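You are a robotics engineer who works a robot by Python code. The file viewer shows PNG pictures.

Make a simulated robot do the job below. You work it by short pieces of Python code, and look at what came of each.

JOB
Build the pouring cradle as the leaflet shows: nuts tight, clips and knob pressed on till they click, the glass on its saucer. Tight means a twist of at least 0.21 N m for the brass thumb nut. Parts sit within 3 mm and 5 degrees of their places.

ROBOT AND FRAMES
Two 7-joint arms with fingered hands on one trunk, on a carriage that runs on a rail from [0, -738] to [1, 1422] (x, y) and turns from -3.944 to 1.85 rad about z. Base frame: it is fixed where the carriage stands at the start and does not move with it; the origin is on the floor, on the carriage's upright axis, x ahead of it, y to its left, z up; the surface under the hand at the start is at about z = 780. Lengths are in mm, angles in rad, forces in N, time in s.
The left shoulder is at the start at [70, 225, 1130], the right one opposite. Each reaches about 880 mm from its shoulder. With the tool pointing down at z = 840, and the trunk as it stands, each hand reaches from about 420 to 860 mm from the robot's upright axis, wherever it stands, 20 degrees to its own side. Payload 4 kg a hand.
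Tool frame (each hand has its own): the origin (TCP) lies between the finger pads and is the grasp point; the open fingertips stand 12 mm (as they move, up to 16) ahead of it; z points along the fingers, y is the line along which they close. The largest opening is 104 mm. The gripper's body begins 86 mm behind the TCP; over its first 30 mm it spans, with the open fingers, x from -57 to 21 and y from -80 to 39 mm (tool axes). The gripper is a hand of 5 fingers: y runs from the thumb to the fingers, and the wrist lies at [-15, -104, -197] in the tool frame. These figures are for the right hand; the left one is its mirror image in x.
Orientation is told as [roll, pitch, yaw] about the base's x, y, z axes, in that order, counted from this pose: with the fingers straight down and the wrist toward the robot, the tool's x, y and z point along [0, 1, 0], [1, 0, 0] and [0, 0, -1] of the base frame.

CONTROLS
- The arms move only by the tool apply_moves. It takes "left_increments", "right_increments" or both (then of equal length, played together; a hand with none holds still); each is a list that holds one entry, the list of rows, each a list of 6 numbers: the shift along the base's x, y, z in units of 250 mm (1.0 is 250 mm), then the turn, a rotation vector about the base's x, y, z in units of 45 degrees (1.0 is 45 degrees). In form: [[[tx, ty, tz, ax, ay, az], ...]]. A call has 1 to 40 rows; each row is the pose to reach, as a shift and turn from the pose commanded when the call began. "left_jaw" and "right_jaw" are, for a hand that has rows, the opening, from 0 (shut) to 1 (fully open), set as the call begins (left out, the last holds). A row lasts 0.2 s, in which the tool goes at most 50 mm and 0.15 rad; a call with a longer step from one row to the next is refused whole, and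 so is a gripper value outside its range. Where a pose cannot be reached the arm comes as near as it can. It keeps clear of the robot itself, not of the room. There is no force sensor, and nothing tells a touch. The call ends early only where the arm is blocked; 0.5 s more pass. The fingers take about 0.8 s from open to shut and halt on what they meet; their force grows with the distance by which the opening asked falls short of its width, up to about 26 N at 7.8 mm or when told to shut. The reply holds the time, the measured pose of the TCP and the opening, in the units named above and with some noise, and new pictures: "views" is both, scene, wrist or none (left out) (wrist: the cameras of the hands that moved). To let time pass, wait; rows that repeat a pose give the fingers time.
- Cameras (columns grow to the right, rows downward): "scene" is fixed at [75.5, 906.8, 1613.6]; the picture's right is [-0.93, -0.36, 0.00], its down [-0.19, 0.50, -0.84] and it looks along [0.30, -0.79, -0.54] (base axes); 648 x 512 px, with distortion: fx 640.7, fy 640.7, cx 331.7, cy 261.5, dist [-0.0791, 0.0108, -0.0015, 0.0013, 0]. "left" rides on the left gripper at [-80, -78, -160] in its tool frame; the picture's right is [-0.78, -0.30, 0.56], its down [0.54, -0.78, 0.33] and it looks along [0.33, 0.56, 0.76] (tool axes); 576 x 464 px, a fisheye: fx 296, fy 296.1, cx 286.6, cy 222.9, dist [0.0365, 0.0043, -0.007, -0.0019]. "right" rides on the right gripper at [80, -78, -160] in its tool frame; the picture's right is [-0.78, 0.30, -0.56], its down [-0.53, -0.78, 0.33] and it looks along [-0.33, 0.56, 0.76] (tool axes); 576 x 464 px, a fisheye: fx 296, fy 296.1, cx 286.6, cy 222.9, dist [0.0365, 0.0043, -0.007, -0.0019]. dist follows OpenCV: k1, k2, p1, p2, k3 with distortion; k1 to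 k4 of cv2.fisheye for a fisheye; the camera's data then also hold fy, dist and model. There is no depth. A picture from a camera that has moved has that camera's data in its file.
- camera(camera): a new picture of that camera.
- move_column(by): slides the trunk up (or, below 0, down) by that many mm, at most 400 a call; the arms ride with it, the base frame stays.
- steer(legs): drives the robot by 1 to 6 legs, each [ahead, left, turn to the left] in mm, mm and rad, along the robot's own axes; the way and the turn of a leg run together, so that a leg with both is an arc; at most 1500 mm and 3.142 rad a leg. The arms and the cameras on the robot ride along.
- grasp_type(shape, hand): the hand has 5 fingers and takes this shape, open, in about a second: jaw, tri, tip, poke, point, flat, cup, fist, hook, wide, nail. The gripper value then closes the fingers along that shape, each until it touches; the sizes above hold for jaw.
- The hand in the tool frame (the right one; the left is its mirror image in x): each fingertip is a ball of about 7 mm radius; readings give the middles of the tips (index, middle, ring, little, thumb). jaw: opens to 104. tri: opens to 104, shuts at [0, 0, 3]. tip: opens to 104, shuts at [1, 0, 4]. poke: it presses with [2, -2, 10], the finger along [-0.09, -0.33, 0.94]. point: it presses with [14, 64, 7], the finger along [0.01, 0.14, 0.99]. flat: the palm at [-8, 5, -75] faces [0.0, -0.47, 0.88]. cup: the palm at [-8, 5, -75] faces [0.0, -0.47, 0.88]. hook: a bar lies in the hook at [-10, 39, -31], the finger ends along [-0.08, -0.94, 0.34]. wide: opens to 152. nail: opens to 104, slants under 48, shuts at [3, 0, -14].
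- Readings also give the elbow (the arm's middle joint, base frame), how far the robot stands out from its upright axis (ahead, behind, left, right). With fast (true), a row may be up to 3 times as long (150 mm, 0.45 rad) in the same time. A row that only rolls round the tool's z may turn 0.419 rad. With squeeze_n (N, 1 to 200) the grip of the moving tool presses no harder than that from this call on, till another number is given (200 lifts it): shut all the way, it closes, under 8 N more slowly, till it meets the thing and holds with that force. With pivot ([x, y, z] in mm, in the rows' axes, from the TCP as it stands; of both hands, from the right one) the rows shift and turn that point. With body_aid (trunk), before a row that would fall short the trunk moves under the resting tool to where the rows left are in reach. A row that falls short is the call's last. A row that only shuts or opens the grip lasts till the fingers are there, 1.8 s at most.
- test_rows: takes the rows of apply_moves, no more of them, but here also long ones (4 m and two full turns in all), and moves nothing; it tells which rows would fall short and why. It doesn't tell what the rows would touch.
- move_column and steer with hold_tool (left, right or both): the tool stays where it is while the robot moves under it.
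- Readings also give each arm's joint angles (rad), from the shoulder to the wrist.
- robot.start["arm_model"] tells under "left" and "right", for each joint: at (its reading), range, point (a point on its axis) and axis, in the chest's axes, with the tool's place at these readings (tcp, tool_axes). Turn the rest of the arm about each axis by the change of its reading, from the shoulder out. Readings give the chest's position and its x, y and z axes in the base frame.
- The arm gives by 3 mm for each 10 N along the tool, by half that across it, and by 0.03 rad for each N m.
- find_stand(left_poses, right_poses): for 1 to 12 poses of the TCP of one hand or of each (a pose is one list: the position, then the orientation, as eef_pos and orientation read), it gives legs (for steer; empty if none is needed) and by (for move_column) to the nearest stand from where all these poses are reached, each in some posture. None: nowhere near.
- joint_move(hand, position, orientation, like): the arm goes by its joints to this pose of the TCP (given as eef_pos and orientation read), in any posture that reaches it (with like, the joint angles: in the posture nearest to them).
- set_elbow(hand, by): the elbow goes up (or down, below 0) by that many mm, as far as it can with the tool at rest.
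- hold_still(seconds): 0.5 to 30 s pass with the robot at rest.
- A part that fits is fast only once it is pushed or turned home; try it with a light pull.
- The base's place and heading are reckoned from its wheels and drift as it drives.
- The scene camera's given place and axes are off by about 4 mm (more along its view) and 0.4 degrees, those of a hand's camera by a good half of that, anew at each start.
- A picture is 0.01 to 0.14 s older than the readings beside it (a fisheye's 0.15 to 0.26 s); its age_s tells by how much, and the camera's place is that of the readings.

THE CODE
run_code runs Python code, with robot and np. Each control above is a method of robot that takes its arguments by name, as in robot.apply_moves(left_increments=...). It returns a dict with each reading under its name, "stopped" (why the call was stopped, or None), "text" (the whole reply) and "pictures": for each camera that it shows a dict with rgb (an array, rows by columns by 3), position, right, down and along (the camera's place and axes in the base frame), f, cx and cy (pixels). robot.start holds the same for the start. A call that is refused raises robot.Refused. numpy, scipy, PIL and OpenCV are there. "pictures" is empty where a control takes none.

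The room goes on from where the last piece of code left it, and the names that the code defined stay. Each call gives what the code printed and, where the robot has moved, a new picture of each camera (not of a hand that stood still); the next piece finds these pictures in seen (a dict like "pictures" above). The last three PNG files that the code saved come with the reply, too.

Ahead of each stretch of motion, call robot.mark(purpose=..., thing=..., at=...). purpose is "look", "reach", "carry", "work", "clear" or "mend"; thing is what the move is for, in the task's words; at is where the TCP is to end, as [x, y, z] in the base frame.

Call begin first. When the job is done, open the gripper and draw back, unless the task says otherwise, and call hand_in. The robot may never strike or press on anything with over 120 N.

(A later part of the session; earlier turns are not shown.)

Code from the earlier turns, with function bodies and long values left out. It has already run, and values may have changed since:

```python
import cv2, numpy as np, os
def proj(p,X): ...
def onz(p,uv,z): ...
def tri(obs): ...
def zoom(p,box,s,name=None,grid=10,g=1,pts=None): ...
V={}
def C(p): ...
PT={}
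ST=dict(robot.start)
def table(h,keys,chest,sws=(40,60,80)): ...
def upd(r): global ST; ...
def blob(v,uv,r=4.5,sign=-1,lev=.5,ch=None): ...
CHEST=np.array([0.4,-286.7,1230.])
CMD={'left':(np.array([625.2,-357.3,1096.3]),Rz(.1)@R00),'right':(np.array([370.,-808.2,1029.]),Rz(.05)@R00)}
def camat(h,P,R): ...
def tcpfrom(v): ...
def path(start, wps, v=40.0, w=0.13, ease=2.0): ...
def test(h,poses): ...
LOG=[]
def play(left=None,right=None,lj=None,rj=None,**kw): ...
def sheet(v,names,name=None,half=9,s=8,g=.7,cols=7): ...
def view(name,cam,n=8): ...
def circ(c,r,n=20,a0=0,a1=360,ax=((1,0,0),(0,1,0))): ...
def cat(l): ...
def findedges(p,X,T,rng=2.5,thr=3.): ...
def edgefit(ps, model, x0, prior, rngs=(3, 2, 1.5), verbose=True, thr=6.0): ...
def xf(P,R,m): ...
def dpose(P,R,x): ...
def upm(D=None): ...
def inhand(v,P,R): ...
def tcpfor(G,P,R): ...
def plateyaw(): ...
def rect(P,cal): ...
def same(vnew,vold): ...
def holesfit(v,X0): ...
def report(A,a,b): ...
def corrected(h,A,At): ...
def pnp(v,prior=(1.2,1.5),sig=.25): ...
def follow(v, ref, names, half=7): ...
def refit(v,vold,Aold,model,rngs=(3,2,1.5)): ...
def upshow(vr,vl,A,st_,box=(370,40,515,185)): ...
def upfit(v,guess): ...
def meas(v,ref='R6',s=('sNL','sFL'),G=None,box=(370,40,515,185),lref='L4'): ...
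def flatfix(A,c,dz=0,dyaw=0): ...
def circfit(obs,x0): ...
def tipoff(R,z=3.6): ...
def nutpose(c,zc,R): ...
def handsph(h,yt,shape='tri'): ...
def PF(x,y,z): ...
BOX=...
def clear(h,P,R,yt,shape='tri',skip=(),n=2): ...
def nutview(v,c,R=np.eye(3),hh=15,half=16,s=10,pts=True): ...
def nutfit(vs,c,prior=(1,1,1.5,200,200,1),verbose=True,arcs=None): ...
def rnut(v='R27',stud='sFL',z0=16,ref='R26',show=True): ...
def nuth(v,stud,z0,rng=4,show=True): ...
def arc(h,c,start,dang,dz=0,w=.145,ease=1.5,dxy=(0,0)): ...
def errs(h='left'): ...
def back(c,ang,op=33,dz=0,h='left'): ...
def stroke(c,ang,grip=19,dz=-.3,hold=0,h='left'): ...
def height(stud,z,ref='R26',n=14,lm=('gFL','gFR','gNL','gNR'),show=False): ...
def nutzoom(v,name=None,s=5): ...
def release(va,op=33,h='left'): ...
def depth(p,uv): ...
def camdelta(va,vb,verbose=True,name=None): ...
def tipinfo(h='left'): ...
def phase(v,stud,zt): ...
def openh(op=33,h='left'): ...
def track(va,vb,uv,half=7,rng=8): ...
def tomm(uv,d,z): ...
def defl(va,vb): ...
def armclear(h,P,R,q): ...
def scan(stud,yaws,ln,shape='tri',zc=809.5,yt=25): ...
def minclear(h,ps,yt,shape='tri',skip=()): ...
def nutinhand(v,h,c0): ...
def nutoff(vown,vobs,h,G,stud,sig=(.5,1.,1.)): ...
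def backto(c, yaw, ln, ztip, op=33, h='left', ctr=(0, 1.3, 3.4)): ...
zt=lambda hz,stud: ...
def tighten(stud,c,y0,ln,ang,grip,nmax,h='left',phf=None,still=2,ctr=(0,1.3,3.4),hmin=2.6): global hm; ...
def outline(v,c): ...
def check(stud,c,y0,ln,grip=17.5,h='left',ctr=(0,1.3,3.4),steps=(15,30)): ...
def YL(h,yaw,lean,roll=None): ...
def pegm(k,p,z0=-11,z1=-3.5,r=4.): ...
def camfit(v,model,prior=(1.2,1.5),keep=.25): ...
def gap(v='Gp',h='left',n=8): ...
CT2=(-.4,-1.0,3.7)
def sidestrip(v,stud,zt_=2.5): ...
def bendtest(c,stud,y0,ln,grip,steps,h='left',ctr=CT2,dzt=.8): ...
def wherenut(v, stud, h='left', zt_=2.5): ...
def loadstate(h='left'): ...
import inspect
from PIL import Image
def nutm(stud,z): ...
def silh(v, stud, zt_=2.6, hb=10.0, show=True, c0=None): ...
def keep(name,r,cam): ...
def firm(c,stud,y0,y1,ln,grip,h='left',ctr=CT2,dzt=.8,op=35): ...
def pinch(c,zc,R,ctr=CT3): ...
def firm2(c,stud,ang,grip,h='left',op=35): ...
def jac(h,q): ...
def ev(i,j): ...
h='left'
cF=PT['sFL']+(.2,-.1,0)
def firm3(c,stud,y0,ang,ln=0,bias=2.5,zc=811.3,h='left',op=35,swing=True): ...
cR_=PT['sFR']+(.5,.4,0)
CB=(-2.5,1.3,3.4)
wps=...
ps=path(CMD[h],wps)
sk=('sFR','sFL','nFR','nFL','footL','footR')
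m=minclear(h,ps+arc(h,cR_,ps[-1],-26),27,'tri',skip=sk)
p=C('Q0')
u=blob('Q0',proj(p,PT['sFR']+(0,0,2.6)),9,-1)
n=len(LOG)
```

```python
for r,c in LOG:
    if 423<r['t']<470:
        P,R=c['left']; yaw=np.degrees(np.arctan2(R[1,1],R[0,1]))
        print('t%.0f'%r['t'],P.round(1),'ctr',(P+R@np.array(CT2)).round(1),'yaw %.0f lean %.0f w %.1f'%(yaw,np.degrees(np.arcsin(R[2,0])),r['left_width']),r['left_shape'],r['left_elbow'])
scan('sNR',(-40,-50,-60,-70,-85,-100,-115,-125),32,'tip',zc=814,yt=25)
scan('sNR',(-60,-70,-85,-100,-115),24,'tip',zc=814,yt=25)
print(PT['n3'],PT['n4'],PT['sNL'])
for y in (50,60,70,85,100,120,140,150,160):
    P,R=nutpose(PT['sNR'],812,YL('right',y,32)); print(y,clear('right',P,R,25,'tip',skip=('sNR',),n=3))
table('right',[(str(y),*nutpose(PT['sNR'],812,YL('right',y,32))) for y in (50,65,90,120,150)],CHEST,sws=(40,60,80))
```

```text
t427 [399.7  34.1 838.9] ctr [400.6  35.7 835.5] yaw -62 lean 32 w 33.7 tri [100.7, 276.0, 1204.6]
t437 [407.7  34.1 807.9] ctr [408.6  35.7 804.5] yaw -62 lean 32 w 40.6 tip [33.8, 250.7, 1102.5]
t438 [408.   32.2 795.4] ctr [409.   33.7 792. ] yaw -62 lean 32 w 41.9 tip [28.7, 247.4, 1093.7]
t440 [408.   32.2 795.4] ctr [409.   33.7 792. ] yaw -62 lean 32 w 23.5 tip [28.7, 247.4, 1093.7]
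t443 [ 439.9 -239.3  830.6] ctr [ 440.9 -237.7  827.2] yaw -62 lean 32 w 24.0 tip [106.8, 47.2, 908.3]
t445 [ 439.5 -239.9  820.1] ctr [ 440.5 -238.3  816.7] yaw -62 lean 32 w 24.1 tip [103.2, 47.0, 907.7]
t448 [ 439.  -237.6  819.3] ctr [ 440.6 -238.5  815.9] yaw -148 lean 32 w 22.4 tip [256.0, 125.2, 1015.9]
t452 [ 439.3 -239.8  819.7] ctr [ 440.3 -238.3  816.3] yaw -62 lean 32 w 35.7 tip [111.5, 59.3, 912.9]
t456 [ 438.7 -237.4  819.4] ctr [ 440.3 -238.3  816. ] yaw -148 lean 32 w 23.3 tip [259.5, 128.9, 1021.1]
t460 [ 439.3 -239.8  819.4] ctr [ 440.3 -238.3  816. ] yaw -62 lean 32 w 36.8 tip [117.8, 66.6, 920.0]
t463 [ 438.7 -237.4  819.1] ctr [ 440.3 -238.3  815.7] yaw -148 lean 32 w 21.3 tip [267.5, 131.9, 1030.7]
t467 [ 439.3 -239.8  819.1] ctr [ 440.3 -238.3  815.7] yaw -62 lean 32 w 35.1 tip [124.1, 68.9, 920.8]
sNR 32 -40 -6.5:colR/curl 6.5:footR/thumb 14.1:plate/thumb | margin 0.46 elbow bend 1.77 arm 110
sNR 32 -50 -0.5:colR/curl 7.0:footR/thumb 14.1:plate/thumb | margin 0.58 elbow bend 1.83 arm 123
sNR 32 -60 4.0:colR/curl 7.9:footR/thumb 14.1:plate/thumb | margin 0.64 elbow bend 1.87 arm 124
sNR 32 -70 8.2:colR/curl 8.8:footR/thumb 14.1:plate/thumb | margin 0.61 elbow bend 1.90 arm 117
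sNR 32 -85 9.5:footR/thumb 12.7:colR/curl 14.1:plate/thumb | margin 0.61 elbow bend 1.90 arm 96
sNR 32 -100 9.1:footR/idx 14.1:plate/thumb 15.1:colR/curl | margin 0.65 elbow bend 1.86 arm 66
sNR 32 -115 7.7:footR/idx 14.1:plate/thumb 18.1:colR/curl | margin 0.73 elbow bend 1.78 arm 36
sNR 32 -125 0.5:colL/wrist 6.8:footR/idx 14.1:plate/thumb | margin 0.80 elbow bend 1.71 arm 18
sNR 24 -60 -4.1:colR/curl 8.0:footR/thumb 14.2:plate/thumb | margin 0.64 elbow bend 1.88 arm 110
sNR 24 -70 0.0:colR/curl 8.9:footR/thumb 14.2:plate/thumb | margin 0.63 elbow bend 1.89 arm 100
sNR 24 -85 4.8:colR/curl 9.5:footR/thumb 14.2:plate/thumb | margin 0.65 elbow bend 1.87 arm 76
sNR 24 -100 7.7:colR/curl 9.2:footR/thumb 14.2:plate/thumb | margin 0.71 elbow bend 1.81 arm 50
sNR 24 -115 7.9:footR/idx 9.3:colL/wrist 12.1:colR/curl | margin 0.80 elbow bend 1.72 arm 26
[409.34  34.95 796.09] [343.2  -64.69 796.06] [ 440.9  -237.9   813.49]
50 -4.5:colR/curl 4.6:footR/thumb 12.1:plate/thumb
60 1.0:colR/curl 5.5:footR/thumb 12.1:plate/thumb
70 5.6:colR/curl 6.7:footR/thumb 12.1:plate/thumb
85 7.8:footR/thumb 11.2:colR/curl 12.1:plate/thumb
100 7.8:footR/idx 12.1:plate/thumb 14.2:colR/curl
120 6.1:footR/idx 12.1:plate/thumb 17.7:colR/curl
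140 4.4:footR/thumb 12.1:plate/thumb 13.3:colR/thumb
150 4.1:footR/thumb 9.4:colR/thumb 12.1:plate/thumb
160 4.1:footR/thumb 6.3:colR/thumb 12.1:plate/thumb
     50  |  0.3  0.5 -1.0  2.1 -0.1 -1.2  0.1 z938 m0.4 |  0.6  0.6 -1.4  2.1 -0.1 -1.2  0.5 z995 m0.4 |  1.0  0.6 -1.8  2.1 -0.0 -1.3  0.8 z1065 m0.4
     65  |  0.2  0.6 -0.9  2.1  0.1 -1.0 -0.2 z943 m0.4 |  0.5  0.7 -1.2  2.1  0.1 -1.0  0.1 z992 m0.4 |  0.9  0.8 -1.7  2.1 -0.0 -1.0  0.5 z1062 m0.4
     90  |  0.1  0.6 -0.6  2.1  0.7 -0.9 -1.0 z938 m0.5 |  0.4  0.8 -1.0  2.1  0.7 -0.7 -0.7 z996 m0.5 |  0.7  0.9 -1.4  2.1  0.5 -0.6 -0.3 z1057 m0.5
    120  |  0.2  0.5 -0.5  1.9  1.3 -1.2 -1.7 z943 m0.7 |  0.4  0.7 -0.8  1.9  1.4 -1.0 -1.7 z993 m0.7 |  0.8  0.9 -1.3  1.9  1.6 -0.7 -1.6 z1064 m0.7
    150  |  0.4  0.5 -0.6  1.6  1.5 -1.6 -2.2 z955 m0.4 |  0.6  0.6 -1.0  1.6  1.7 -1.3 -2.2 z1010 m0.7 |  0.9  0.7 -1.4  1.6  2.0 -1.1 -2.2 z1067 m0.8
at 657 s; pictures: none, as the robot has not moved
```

```python
h='left'; n4=PT['n4']
RN=YL(h,-70,32)
wps=[pinch(cR_+(2,2,0),834,YL(h,-102,0),CB)+(14,),pinch((cF+cR_)/2+(12,0,0),846,YL(h,-98,0),CB)+(40,),pinch(cF+(14,45,0),850,YL(h,-92,3))+(45,),pinch((520,-125,0),852,YL(h,-85,12))+(45,),pinch((420,-85,0),850,YL(h,-76,25))+(45,),pinch(n4+(-5,0,0),836,RN,CT2)+(40,)]
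ps=path(CMD[h],wps); sk=('sFR','sFL','nFR','nFL','footL','footR')
for p in ps: print(p[0].round(0),clear(h,*p,27,'tri',skip=sk,n=2),clear(h,*p,27,'tri',skip=[k for k in BOX if k[0]!='n'],n=1),' glass %.0f'%(np.min(np.linalg.norm((handsph(h,27)[0]@p[1].T+p[0])-(563.6,61,830),axis=1)-handsph(h,27)[1])-48))
print(clear(h,*ps[-1],59,'tip'),clear(h,*ps[-1],59,'tri'))
dn=path(ps[-1],[pinch(n4,792,RN,CT2)],v=15)
print(test(h,ps+dn))
table(h,[('n4',*dn[-1])],CHEST,sws=(40,60,80,100))
```

```text
[ 555. -354.  818.] 12.5:colR/palm 15.3:plate/idx 1.0:nFR/idx  glass 259
[ 556. -352.  828.] 13.1:colR/palm 24.9:plate/idx 3.3:nFR/idx  glass 262
[ 559. -335.  839.] 14.4:colR/idx 35.9:plate/idx 12.4:nFR/idx  glass 253
[ 561. -302.  847.] 23.2:colR/idx 43.4:plate/idx 22.3:nFR/mid  glass 229
[ 562. -260.  850.] 32.6:colL/palm 47.2:plate/idx 25.0:nFL/thumb  glass 199
[ 559. -216.  852.] 21.9:colL/palm 48.8:plate/idx 25.3:nFL/idx  glass 171
[ 548. -175.  854.] 19.2:colL/idx 49.7:plate/idx 29.8:nFL/idx  glass 149
[ 526. -140.  855.] 35.4:colL/mid 61.5:plate/idx 55.4:nFL/idx  glass 125
[ 493. -115.  855.] 55.9:colL/mid 60.9:table/idx 82.2:nFL/mid  glass 112
[453. -98. 854.] 59.7:table/idx 76.9:colL/mid 94.5:nNL/idx  glass 121
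[413. -84. 851.] 56.7:table/idx 105.0:plate/idx 107.5:nNL/idx  glass 142
[375. -74. 846.] 51.1:table/idx 112.3:plate/idx 122.1:nNL/mid  glass 169
[347. -68. 841.] 46.3:table/idx 116.3:plate/idx 136.3:nNL/mid  glass 189
[337. -66. 839.] 44.5:table/idx 117.9:plate/idx 142.6:nNL/mid  glass 197
46.8:table/thumb 96.2:plate/idx 45.6:table/idx 93.0:plate/idx
every row is in reach
     n4  | -0.6  0.4  0.1  2.3  0.8 -0.9 -1.3 z959 m0.2 | -0.6  0.7 -0.1  2.3  0.6 -0.7 -1.0 z1002 m0.2 | -0.5  1.0 -0.4  2.3  0.3 -0.5 -0.4 z1054 m0.2 | -0.1  1.2 -0.9  2.3 -0.1 -0.5  0.2 z1103 m0.2
at 657 s; pictures: scene
```

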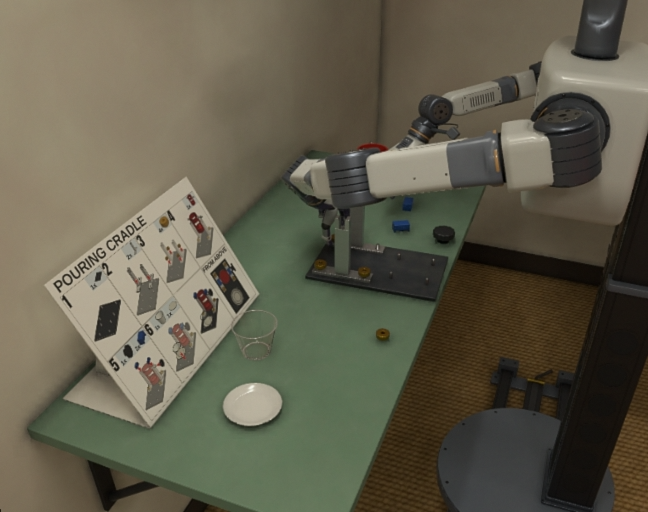

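```python
robot.mark(purpose='reach',thing='brass thumb nut',at=dn[-1][0].round(0).tolist())
play(left=ps); upd(robot.grasp_type(shape='tip',hand='left')); print(ST['left_elbow'],ST['left_joint angles'],errs(h))
view('L41',h,16); p=C('L41'); u=blob('L41',proj(p,n4),7,-1); print(u,proj(p,n4),onz(p,u,n4[2])-n4)
A=nutfit(['L41'],n4,prior=(2,2,.2,10,10,1)); print(A[0]-n4)
zoom(p,(u[0]-40,u[1]-40,u[0]+40,u[1]+40),7,'a.png',g=.6,pts=circ(A[0],13.5,36)[0])
```

```text
[119.0, 269.7, 1167.4] [0.7, 1.386, -1.702, 2.412, -0.311, -0.583, 0.552] (array([ 1.64, -0.93, -2.71]), np.float64(-3.3221295822807284), np.float64(-3.449087819160052))
[343.56 273.28] [342.35 274.26] [-1.6  -0.41  0.  ]
fit [-1.34 -0.5  -0.01 -7.58 -4.64  0.  ] sd [ 0.28  0.12  0.2  11.85  7.15  1.  ] n 36 med 0.13 out 1
[-1.34 -0.5  -0.01]
at 661 s; pictures: scene, left, a.png
```

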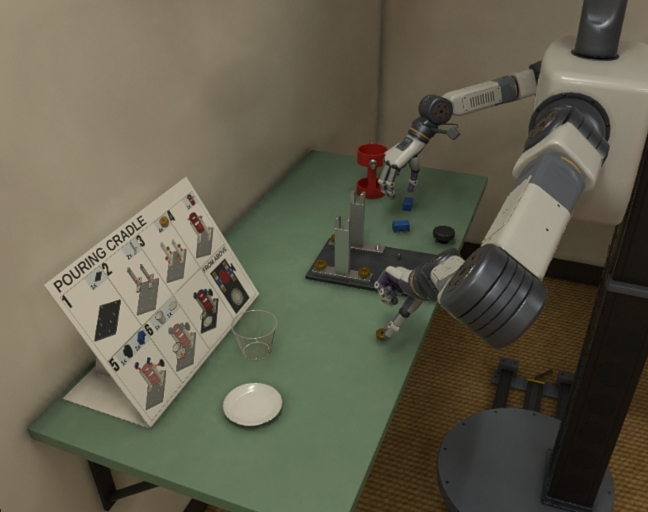

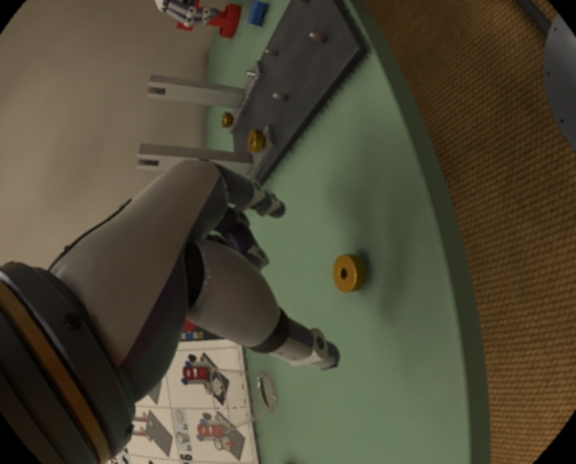

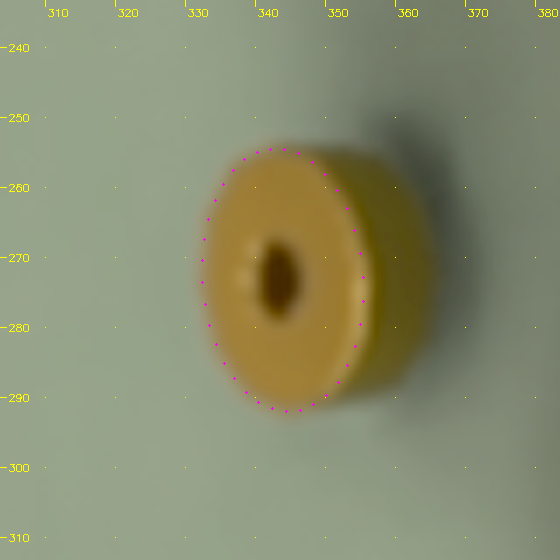

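```python
c4=n4+(-1.0,-.4,0)
A=pinch(c4+(-1.2,.7,0),793.3,RN,CT2)
ps=path(CMD[h],[A],v=12); play(left=ps+[ps[-1]],lj=40/102)
view('L42',h,16); p=C('L42'); Pt,Rt=tcpfrom('L42'); print(errs(h),ST['left_elbow'],ST['left_joint angles'])
F=nutfit(['L42'],c4,prior=(2,2,.2,10,10,1)); print('nut',F[0]-n4,'pinch',Pt+Rt@np.array(CT2)-n4)
u=blob('L42',proj(p,F[0]),8,-1); u1=blob('L41',proj(C('L41'),c4),7,-1); print(tri([(p,u),(C('L41'),u1)]))
zoom(p,(240,205,360,335),5,'a.png',g=.6,pts=circ(F[0],13.5,36)[0])
```

```text
(array([ 0.17, -0.04, -1.5 ]), np.float64(-3.3221295822807284), np.float64(-3.125798092598021)) [136.1, 260.8, 1144.7] [0.668, 1.309, -1.747, 2.293, -0.466, -0.567, 0.677]
fit [  0.39   1.58   0.06  -6.21 -10.44  -0.  ] sd [0.43 0.11 0.21 8.12 6.7  1.  ] n 35 med 0.09 out 1
nut [-0.61  1.18  0.06] pinch [-1.67  0.32 -4.42]
(array([340.28, -63.99, 797.19]), [0.9217273637682771, 0.92172736376829])
at 663 s; pictures: scene, left, a.png
```

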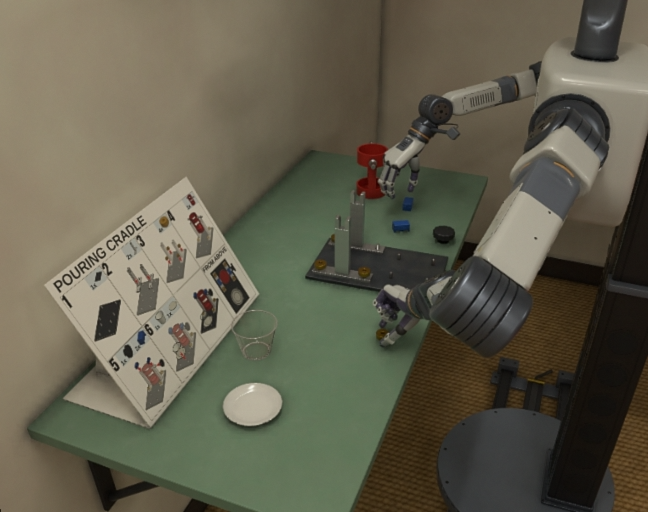

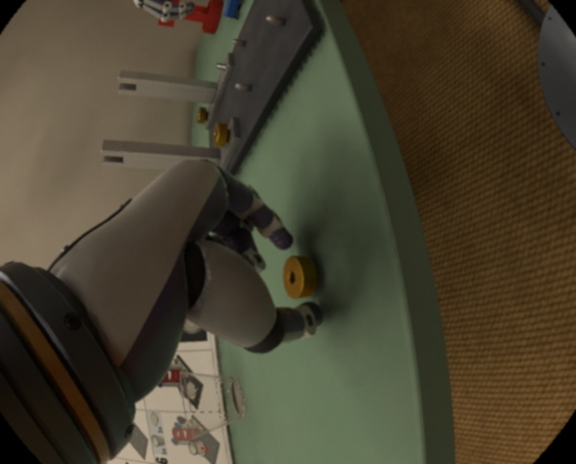

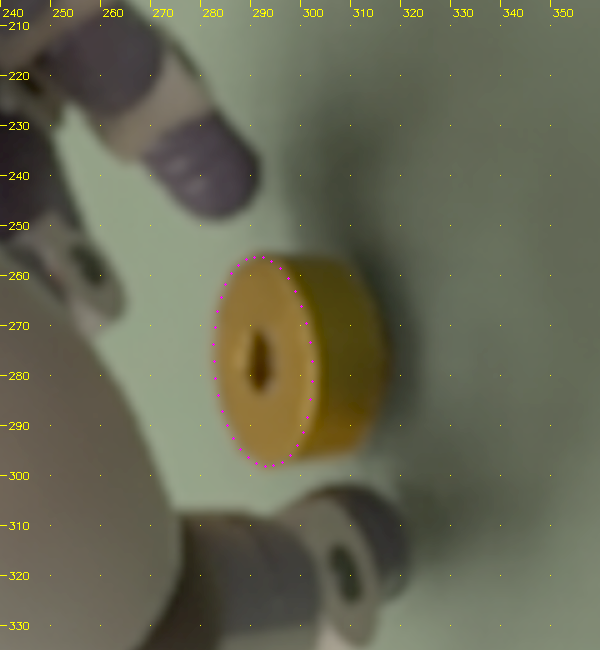

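```python
P,R=CMD[h]; A=(P+(.9,.5,-.5),R)
play(left=[A]*3,lj=21.3/102)
view('L43',h,16); G4,u4=nutinhand('L43',h,F[0]); print(loadstate(h))
print([ (v,np.round(blob(v,(292,275),9,-1),1)) for v in ('L32','L33','L34','L35')])
zoom(C('L43'),(240,205,360,335),5,'a.png',g=.6)
```

```text
nut moved [0.04 0.23 0.  ] in hand [ 2.08 -0.68  0.27] px [292.57 275.63] tcp-cmd [ 0.4   0.68 -0.91]
hand x 0.7 y -0.4 z -0.6 | index [-1.0, 17.5, 2.6] thumb [0.2, -19.9, 2.6] w 25.8
[('L32', array([292.1, 275.2])), ('L33', array([293.1, 275.4])), ('L34', array([292.7, 276.2])), ('L35', array([291.4, 273.6]))]
at 664 s; pictures: scene, left, a.png
```

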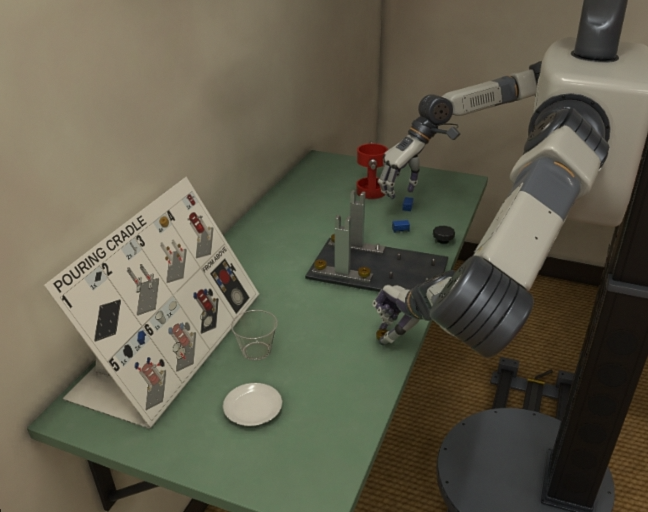

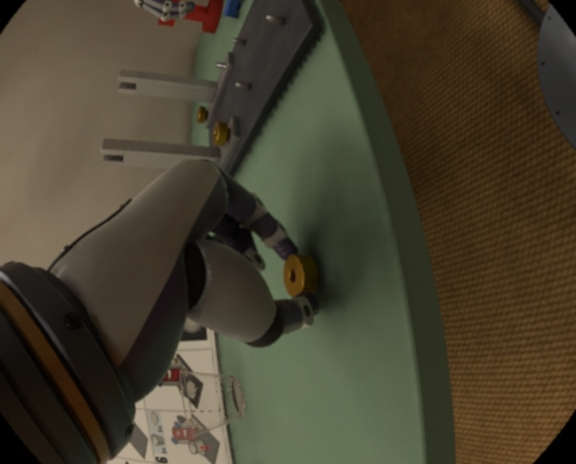

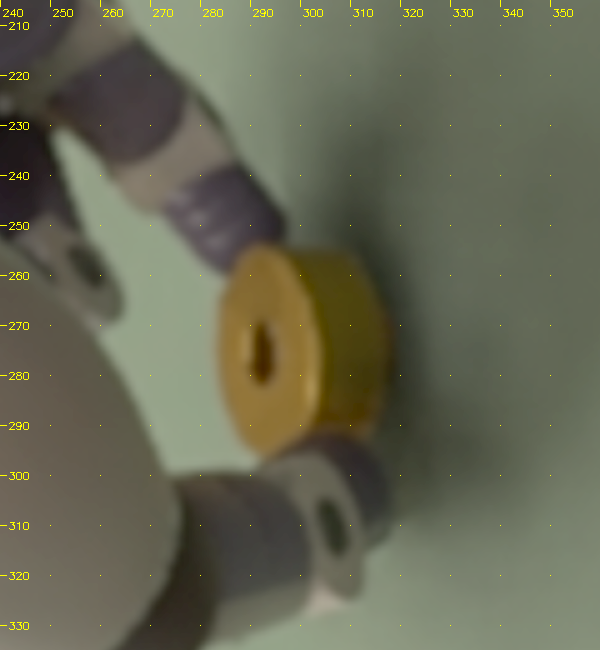

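```python
sR=PT['sNR']
def natop(N): return np.array(N,float)-RN@G4[0],RN
wps=[natop(F[0]+(0,0,22))+(10,),natop((385,-170,852))+(42,),natop((425,-300,852))+(42,),natop(sR+(-2,6,30))+(32,),natop(sR+(0,0,19))+(12,)]
ps=path(CMD[h],wps); print(minclear(h,ps[3:],19,'tip',skip=('sNR',)),test(h,ps))
robot.mark(purpose='carry',thing='brass thumb nut',at=ps[-1][0].round(0).tolist())
play(left=ps+[ps[-1]]); print(ST['left_elbow'],ST['left_joint angles'],loadstate(h))
view('L44',h,16); view('R44','right',16); same('R44','R31'); follow('R44','R31',('gFL','gFR','gNL','gNR')); pnp('R44')
print('in-hand px',blob('L44',u4,9,-1),u4)
p=C('L44'); Pt,Rt=tcpfrom('L44'); N1=Pt+Rt@G4[0]
a=zoom(p,(250,225,350,325),6,g=.6,pts=np.vstack([circ(N1,13.5,36)[0],circ(sR,4,12)[0]]))
q=C('R44'); u=proj(q,N1); b=zoom(q,(u[0]-30,u[1]-25,u[0]+30,u[1]+35),10,g=.6,pts=np.vstack([circ(N1,13.5,36)[0],circ(sR,4,12)[0]]))
Image.fromarray(np.hstack([a[:598],b[:598]])).save('a.png')
N=nutoff('L44','R44',h,G4,'sNR')
```

```text
7.2:colR/curl every row is in reach
[328.1, 27.6, 1027.4] [0.913, 0.325, -1.651, 1.927, 0.099, -1.131, 0.436] hand x -0.7 y 0.5 z -1.7 | index [-1.0, 17.5, 2.6] thumb [0.2, -19.9, 2.6] w 25.1
lost gNL 0.84
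R44 dv [-0.67  0.13  0.71 -0.62 -0.06  0.03] res [0.15 0.16 0.08]
in-hand px [293.13 276.32] [292.57 275.63]
model [-0.53 -0.63 17.58] shift in hand [-4.77 -4.03  0.49] -> nut-stud [-5.43  1.78 14.5 ]
at 668 s; pictures: scene, left, a.png
```

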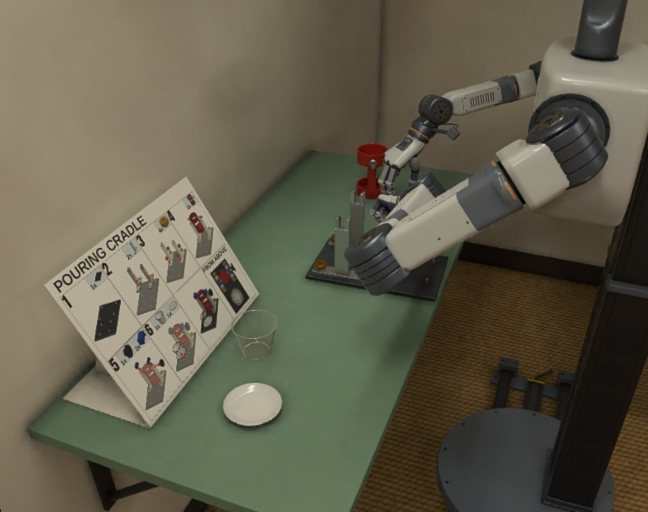

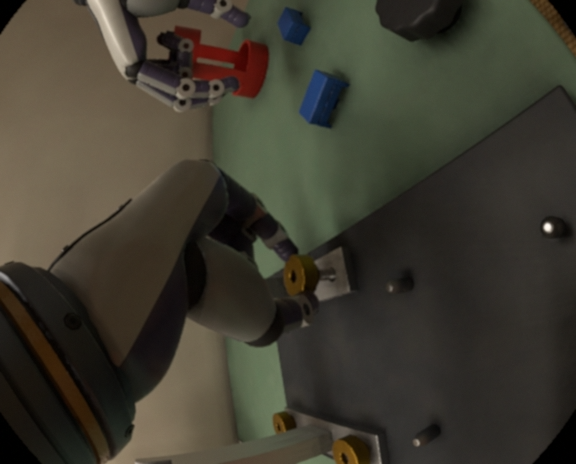

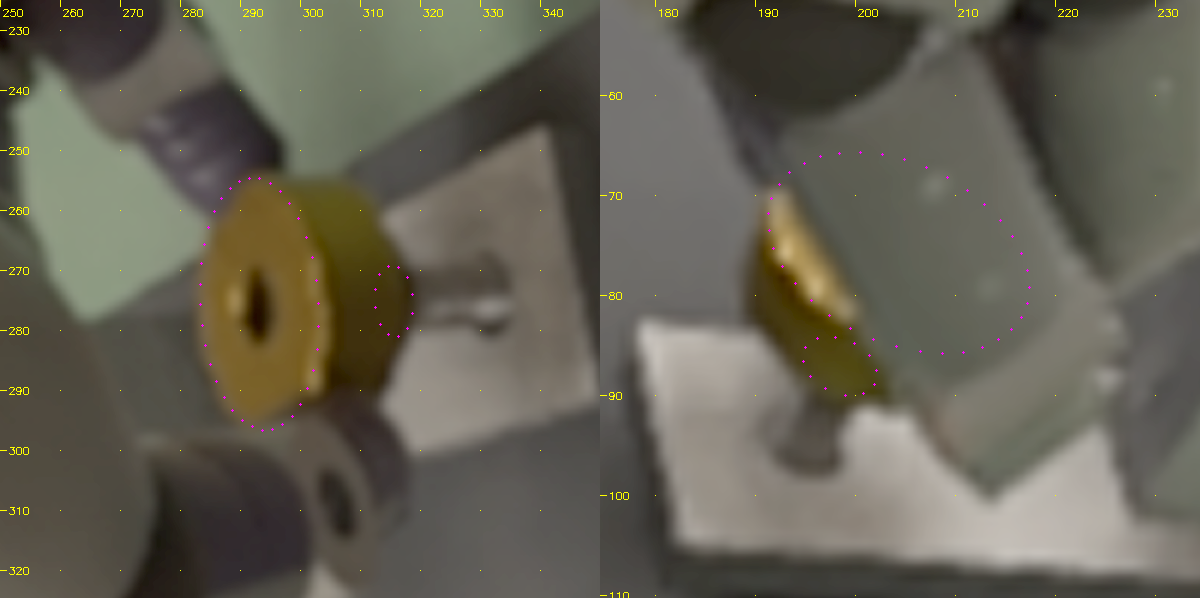

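```python
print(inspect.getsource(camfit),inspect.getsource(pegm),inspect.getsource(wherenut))
sheet('L44',['gFL','gFR','gNR','tFL'],'b.png',half=14,s=8)
```

```text
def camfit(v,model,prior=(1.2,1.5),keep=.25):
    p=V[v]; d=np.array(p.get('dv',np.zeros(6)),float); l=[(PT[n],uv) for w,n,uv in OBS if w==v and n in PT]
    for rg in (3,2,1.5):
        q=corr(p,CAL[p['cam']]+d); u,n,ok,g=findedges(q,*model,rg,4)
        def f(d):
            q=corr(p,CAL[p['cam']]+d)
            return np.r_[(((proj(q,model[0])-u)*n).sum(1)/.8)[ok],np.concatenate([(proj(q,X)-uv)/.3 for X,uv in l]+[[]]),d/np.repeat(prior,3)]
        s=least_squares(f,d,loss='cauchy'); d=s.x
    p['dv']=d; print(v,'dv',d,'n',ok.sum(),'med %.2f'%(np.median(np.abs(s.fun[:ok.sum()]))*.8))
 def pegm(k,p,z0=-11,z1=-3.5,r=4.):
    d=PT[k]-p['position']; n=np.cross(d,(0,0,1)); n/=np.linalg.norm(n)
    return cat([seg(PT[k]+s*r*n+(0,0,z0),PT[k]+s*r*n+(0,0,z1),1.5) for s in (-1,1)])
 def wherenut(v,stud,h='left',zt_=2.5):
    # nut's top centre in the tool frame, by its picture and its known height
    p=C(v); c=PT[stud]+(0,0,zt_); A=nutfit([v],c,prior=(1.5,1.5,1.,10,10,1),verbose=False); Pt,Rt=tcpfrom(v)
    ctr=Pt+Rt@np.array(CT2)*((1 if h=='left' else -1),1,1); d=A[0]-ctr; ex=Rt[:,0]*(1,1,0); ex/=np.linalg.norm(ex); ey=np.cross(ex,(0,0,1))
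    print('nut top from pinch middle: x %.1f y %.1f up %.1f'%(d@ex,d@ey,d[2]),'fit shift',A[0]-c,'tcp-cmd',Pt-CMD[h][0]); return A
at 668 s; pictures: b.png
```

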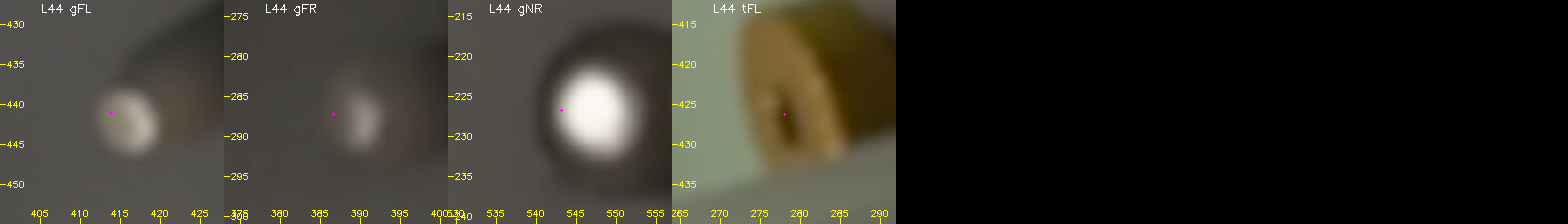

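```python
P,R=CMD[h]; d=np.array([.6,.25,0])
ps=path(CMD[h],[(P+d+(0,0,-1.5),R,2.),(P+d+(0,0,-10.2),R,3.)],ease=1.5)
play(left=ps+[ps[-1]]); print(loadstate(h))
view('L45',h,16); view('R45','right',16); same('R45','R44')
print('in-hand px',blob('L45',u4,9,-1)); Pt,Rt=tcpfrom('L45'); N1=Pt+Rt@G4[0]; print(N1-sR)
p=C('L45'); a=zoom(p,(250,225,350,325),6,g=.6,pts=np.vstack([circ(N1,13.5,36)[0],circ(sR,4,12)[0]]))
q=C('R45'); u=proj(q,N1); b=zoom(q,(u[0]-30,u[1]-25,u[0]+30,u[1]+35),10,g=.6,pts=np.vstack([circ(N1,13.5,36)[0],circ(sR,4,12)[0]]))
Image.fromarray(np.hstack([a[:598],b[:598]])).save('a.png')
```

```text
hand x -0.2 y -0.2 z -0.2 | index [-0.3, 17.0, 4.4] thumb [-1.4, -21.2, 3.7] w 23.7
in-hand px [293.73 275.86]
[0.09 0.52 8.46]
at 670 s; pictures: scene, left, a.png
```

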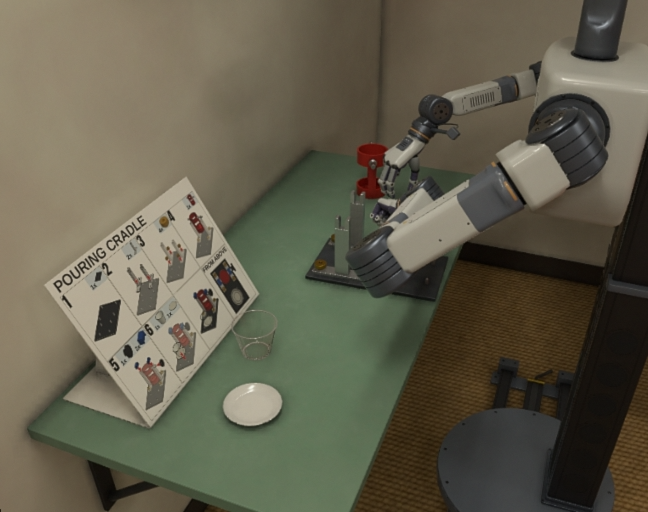

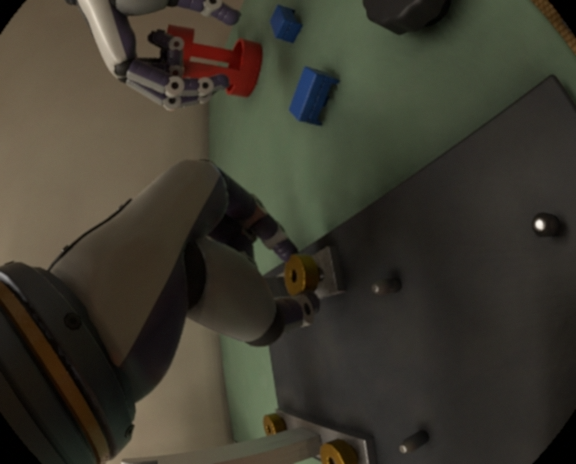

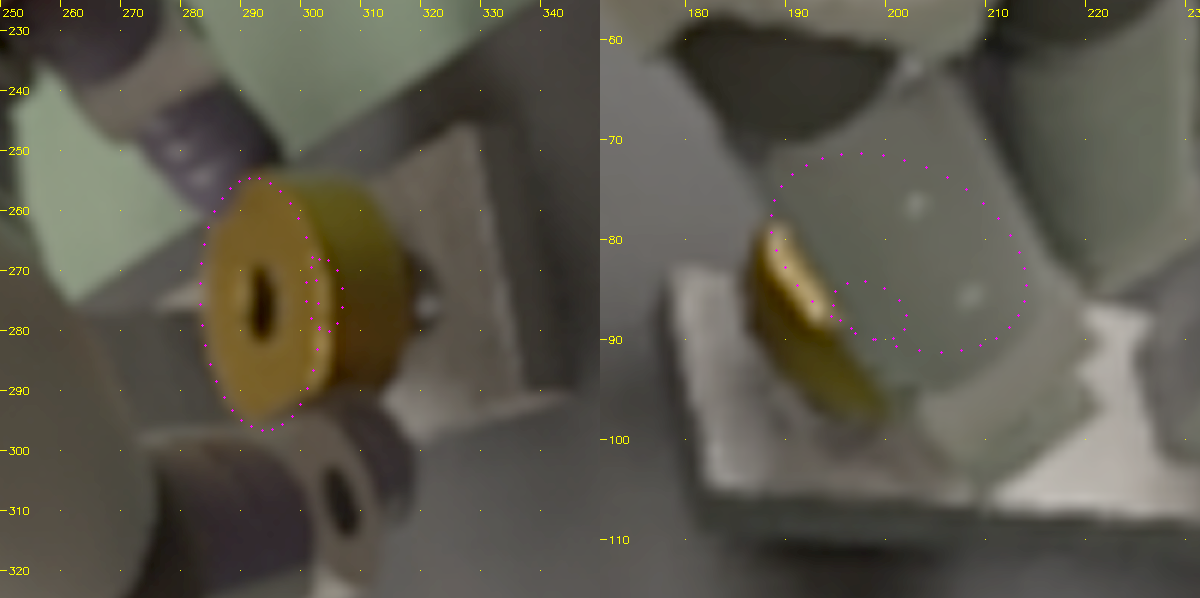

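```python
robot.mark(purpose='work',thing='brass thumb nut',at=[447,-362,819])
c=sR+(-.1,0,0)
ps=arc(h,c,CMD[h],-42,dz=-.8,dxy=(-.1,-.4)); play(left=ps,lj=20.5/102); print(loadstate(h),ST['left_elbow'])
openh(35,h); view('L46',h,16); silh('L46','sNR',7.6); wherenut('L46','sNR',zt_=7.6)
zoom(C('L46'),(250,225,350,325),6,'a.png',g=.6,pts=circ(sR+(0,0,7.6),13.5,36)[0])
c0=CMD[h][0]+CMD[h][1]@np.array(CT2)
LP=(np.array([430,-55,935.]),YL(h,-55,0))
wl=[pinch(c0+(-3,0,0),838,YL(h,-108,32),CT2)+(14,),pinch((415,-300,0),865,YL(h,-92,30),CT2)+(42,),pinch((400,-170,0),905,YL(h,-70,15),CT2)+(45,),LP+(45,)]
pl=path(CMD[h],wl); print(minclear(h,pl,25,'tip',skip=('sNR','footR')),test(h,pl),len(pl))
CR2=(.4,-1.,3.7)
wr=[pinch((430,-480,0),868,YL('right',95,18),CR2)+(40,),pinch(sR+(-12,-25,0),850,YL('right',140,30),CR2)+(40,),pinch(sR+(-1,0,0),838,YL('right',152,32),CR2)+(25,),pinch(sR,820,YL('right',152,32),CR2)+(10,)]
pr=path(CMD['right'],wr); print(minclear('right',pr,25,'tip',skip=('sNR','footR')),test('right',pr),len(pr))
def hh(pl,pr,yl=25,yr=25,sl='tip',sr='tip'):
    out=[]
    for i in range(max(len(pl),len(pr))):
        a=pl[min(i,len(pl)-1)]; b=pr[min(i,len(pr)-1)]; Xa,ra,_=handsph('left',yl,sl); Xb,rb,_=handsph('right',yr,sr)
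        out.append(round((np.linalg.norm((Xa@a[1].T+a[0])[:,None]-(Xb@b[1].T+b[0])[None],axis=2)-ra[:,None]-rb[None]).min()))
    return out
print(hh(pl,pr))
p=camat('left',*LP); print(proj(p,np.array([PF(0,62,943),PF(0,-62,943),sR,PF(0,-110,925),PF(0,62,1000)])))
```

```text
hand x -0.8 y -0.2 z -0.9 | index [0.5, 18.6, 4.3] thumb [-0.5, -19.6, 3.2] w 21.0 [379.1, 57.5, 1146.9]
L46 phase 3.9 amp 0.09 n 74 rms 0.05 x [-1.3 -0.8  0.9  0.7  0. ]
nut top from pinch middle: x -0.1 y 1.3 up 4.7 fit shift [-0.54 -1.1   0.23] tcp-cmd [-0.22  0.52 -0.67]
17.9:colR/curl every row is in reach 13
9.1:colR/thumb every row is in reach 19
[110, 100, 97, 108, 126, 145, 165, 187, 206, 227, 252, 269, 269, 258, 248, 241, 239, 241, 241]
[[272.42  77.47]
 [291.14  10.3 ]
 [372.06  68.32]
 [303.68   2.23]
 [233.82  37.46]]
at 674 s; pictures: scene, left, a.png
```

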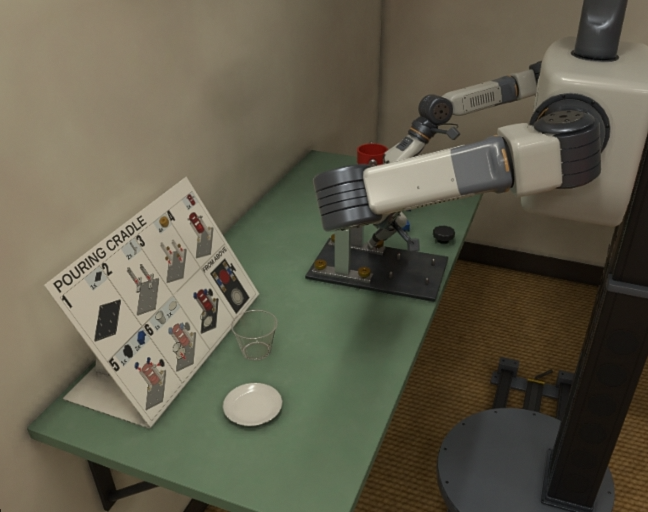

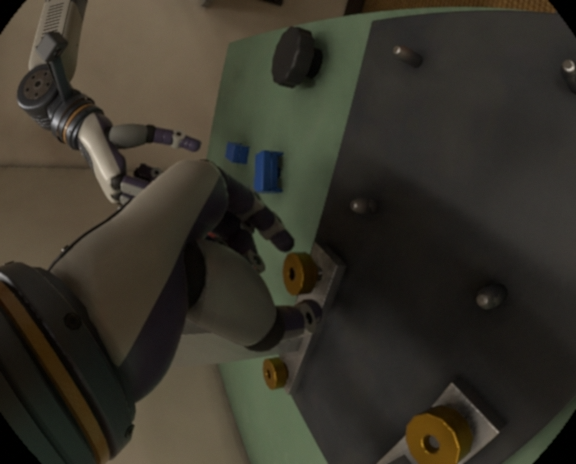

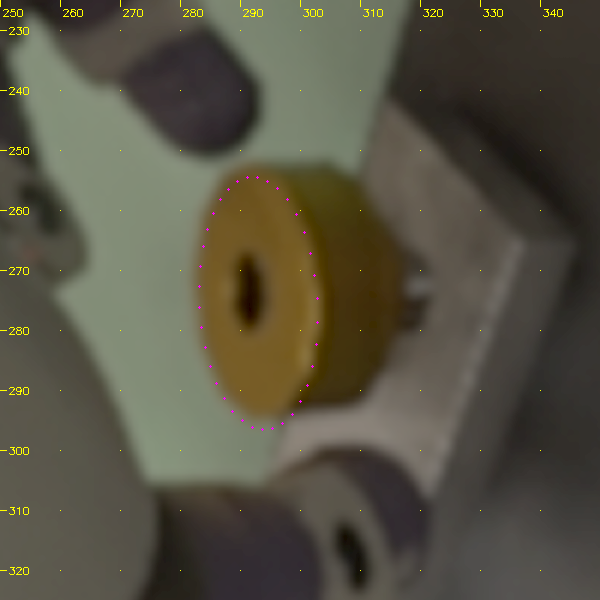

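```python
LP=(np.array([440,-85,930.]),YL(h,-74,0))
p=camat('left',*LP); print(p['position'],proj(p,np.array([PF(0,62,943),PF(0,-62,943),sR,PF(0,-110,925),PF(0,62,1000),PF(0,-62,1000),PT['gNR'],PT['gNL'],PT['tFL']])))
wl=[pinch(c0+(-3,0,0),838,YL(h,-108,32),CT2)+(14,),pinch((412,-300,0),865,YL(h,-96,30),CT2)+(42,),pinch((405,-190,0),900,YL(h,-82,15),CT2)+(45,),LP+(45,)]
pl=path(CMD[h],wl); print(minclear(h,pl,25,'tip',skip=('sNR','footR')),test(h,pl),len(pl))
wr=[pinch((430,-480,0),868,YL('right',95,18),CR2)+(40,),pinch(sR+(-12,-25,0),850,YL('right',140,30),CR2)+(40,),pinch(sR+(-1,0,0),838,YL('right',152,32),CR2)+(25,),pinch(sR,816.8,YL('right',152,32),CR2)+(9,)]
pr=path(CMD['right'],wr); m=minclear('right',pr,25,'tip',skip=('sNR','footR')); print(m,test('right',pr),min(hh(pl,pr)))
robot.mark(purpose='reach',thing='brass thumb nut',at=pr[-1][0].round(0).tolist())
upd(robot.grasp_type(shape='tip',hand='right'))
play(left=pl,right=pr+[pr[-1]],rj=38/102); print(ST['left_elbow'],ST['right_elbow'],ST['right_joint angles'],loadstate('right'))
view('L47','left',16); view('R47','right',16); silh('R47','sNR',7.6); wherenut('R47','sNR','right',zt_=7.6)
zoom(C('R47'),(225,228,325,328),6,'a.png',g=.6,pts=circ(sR+(0,0,7.6),13.5,36)[0])
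```

```text
[ 345.83  -31.15 1085.95] [[226.89 127.48]
 [228.52  60.9 ]
 [316.9  101.42]
 [237.85  51.96]
 [181.59  92.87]
 [195.73  30.8 ]
 [411.56  67.26]
 [437.98 107.96]
 [264.99 200.21]]
17.9:colR/curl every row is in reach 11
9.1:colR/thumb every row is in reach 100
[223.1, 241.8, 1230.8] [258.2, -700.3, 1020.4] [0.679, 0.642, -1.0, 1.581, 1.738, -1.342, -2.204] hand x 1.0 y 0.1 z -1.9 | index [-0.2, 25.7, 3.5] thumb [0.3, -26.8, 2.9] w 36.1
R47 phase 2.0 amp 0.11 n 85 rms 0.02 x [-1.3 -0.  -1.6 -0.2  0. ]
nut top from pinch middle: x -6.6 y 0.7 up 0.5 fit shift [-1.3   5.97 -4.67] tcp-cmd [-0.51 -0.71 -1.41]
at 679 s; pictures: scene, right, left, a.png
```

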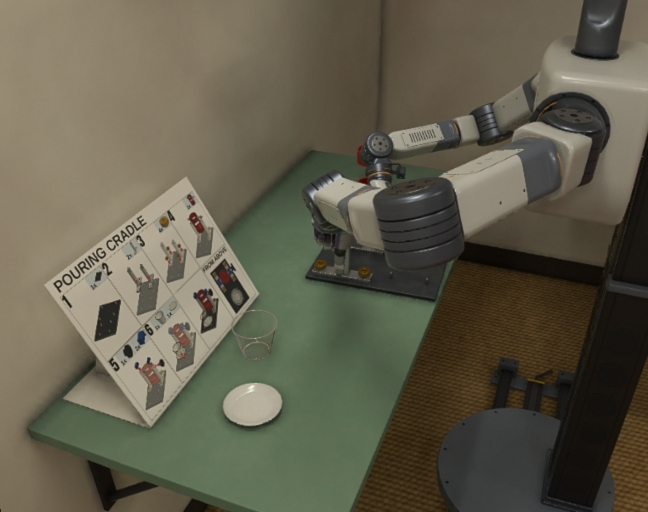

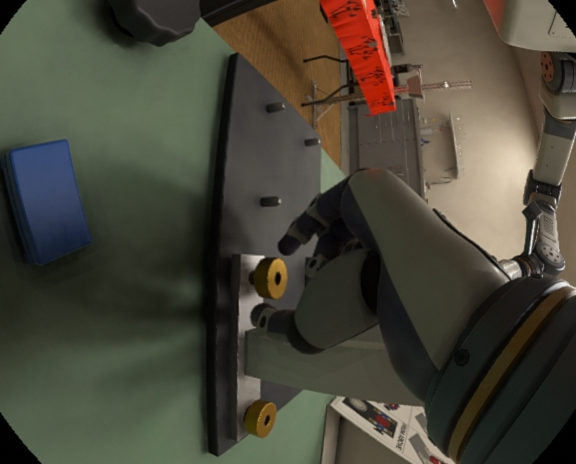

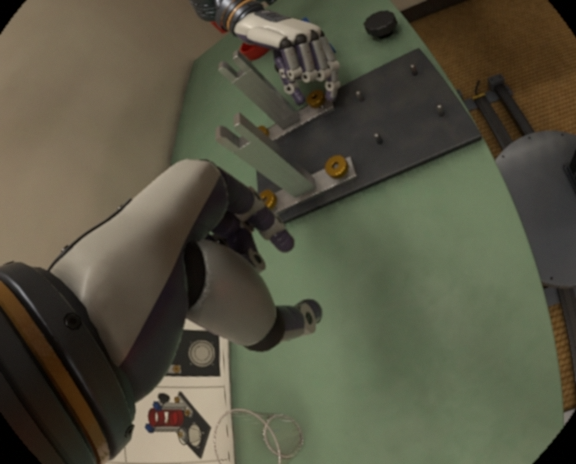

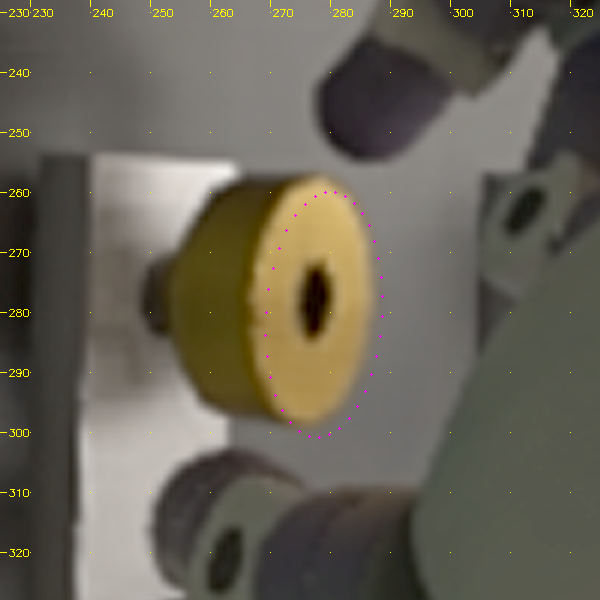

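```python
h='right'; cq=sR+(0,0,0); hz=7.5
import io,contextlib
def quiet(f,*a,**k):
    with contextlib.redirect_stdout(io.StringIO()): return f(*a,**k)
def rgap(v):
    u=blob(v,(277.3,278),9,-1); g=V[v]['rgb'].astype(np.float32).mean(2)
    us=np.arange(232,262,.1); rows=[int(u[1])+k for k in (-20,-18,-16,-14,16,18,20,22)]
    es=[]
    for r in rows:
        e=cv2.remap(g,us.astype(np.float32)[None],np.full((1,len(us)),r,np.float32),cv2.INTER_CUBIC)[0]; d=e[20:]-e[:-20]; es.append(us[10+np.argmax(d)])
    return u,u[0]-np.median(es)
def run(n,grip=20.5):
    global hz,phR
    for i in range(n):
        ps=arc(h,cq,CMD[h],-84,dz=-.27); play(right=[CMD[h]]+ps,rj=grip/102); s=loadstate(h)
        hz=max(hz-.27,2.5); backto(cq,152,32,sR[2]+hz-4.2,op=35,h=h,ctr=CR2)
        view('Rq',h,12); ph=quiet(silh,'Rq','sNR',hz)[0]; u,g=rgap('Rq')
        print('t%.0f hz %.1f turned %.0f (mod 30) gap %.1f hole %s elbow %d | %s'%(ST['t'],hz,(phR-ph)%30,g,u.round(1),ST['right_elbow'][2],s)); phR=ph
phR=quiet(silh,'R47','sNR',7.6)[0]; print(rgap('R47'))
robot.mark(purpose='work',thing='brass thumb nut',at=[447,-362,815])
run(4)
zoom(C('Rq'),(225,228,325,328),6,'a.png',g=.6)
```

```text
(array([277.3 , 278.34]), np.float64(38.04579579488126))
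t686 hz 7.2 turned 11 (mod 30) gap 37.9 hole [278.  276.9] elbow 1030 | hand x -0.3 y -0.2 z 0.4 | index [-0.1, 16.8, 4.1] thumb [-0.2, -21.3, 2.7] w 21.2
t693 hz 7.0 turned 22 (mod 30) gap 37.5 hole [277.6 277. ] elbow 1040 | hand x -0.2 y -0.1 z 0.3 | index [-0.6, 17.0, 4.2] thumb [-0.2, -20.5, 2.4] w 23.1
t701 hz 6.7 turned 3 (mod 30) gap 37.1 hole [277.7 278.7] elbow 1047 | hand x 0.5 y -0.1 z 0.1 | index [0.8, 16.9, 4.0] thumb [0.7, -18.9, 3.0] w 24.3
t708 hz 6.4 turned 29 (mod 30) gap 36.7 hole [278.1 277.4] elbow 1063 | hand x 0.0 y -0.0 z -0.8 | index [-1.0, 17.0, 4.1] thumb [-0.2, -20.0, 3.0] w 22.8
at 708 s; pictures: scene, a.png
```

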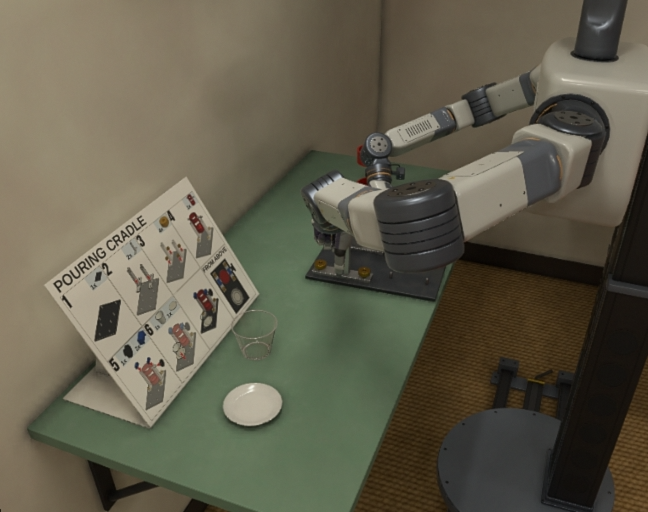

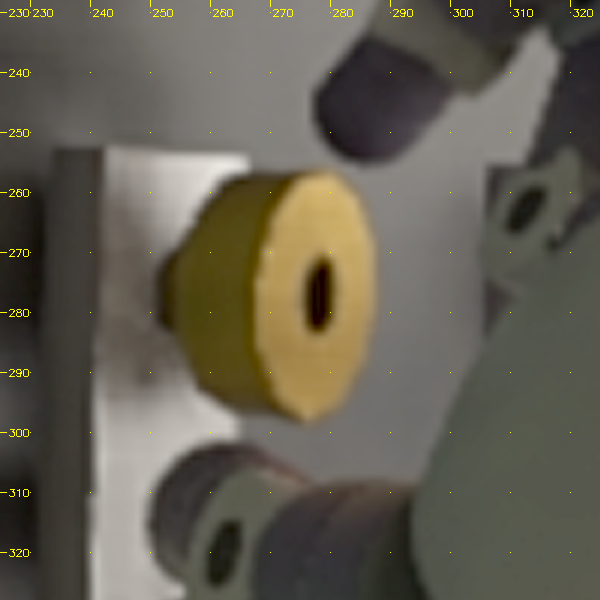

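```python
run(8); print(ST['right_joint angles'])
zoom(C('Rq'),(225,228,325,328),6,'a.png',g=.6)
```

```text
t716 hz 6.2 turned 29 (mod 30) gap 36.2 hole [277.5 277.2] elbow 1075 | hand x -0.2 y -1.2 z -0.1 | index [-0.2, 17.7, 3.7] thumb [0.9, -19.1, 2.7] w 23.5
t723 hz 5.9 turned 20 (mod 30) gap 36.1 hole [278.7 278.6] elbow 1092 | hand x -0.8 y -0.8 z 0.4 | index [-0.9, 18.0, 3.9] thumb [0.4, -18.7, 2.6] w 23.3
t731 hz 5.6 turned 17 (mod 30) gap 35.6 hole [277.5 278.4] elbow 1108 | hand x 0.5 y 0.1 z -0.3 | index [0.7, 16.7, 4.1] thumb [-0.2, -20.7, 2.9] w 24.7
t738 hz 5.3 turned 24 (mod 30) gap 35.1 hole [277.7 278.5] elbow 1115 | hand x -0.7 y -0.2 z 0.1 | index [0.3, 17.0, 4.0] thumb [-0.2, -19.6, 3.5] w 23.6
t745 hz 5.1 turned 26 (mod 30) gap 34.7 hole [277.9 278.3] elbow 1117 | hand x -0.1 y -0.1 z 0.0 | index [0.6, 16.9, 4.0] thumb [-0.7, -19.7, 2.8] w 23.5
t753 hz 4.8 turned 24 (mod 30) gap 34.2 hole [277.8 278.2] elbow 1121 | hand x -0.8 y 0.4 z 0.7 | index [-0.3, 17.0, 3.8] thumb [0.0, -20.2, 3.4] w 23.7
t761 hz 4.5 turned 15 (mod 30) gap 34.4 hole [277.9 277.7] elbow 1116 | hand x 0.0 y -0.2 z 0.5 | index [0.3, 17.3, 2.6] thumb [-0.2, -20.0, 3.1] w 25.0
t769 hz 4.3 turned 25 (mod 30) gap 34.1 hole [278.3 278.3] elbow 1115 | hand x 0.1 y -0.9 z -0.2 | index [0.6, 17.8, 4.0] thumb [-0.3, -20.6, 2.9] w 23.8
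[1.145, 0.721, -1.696, 1.573, 2.187, -0.981, -2.377]
at 769 s; pictures: scene, right, a.png
```

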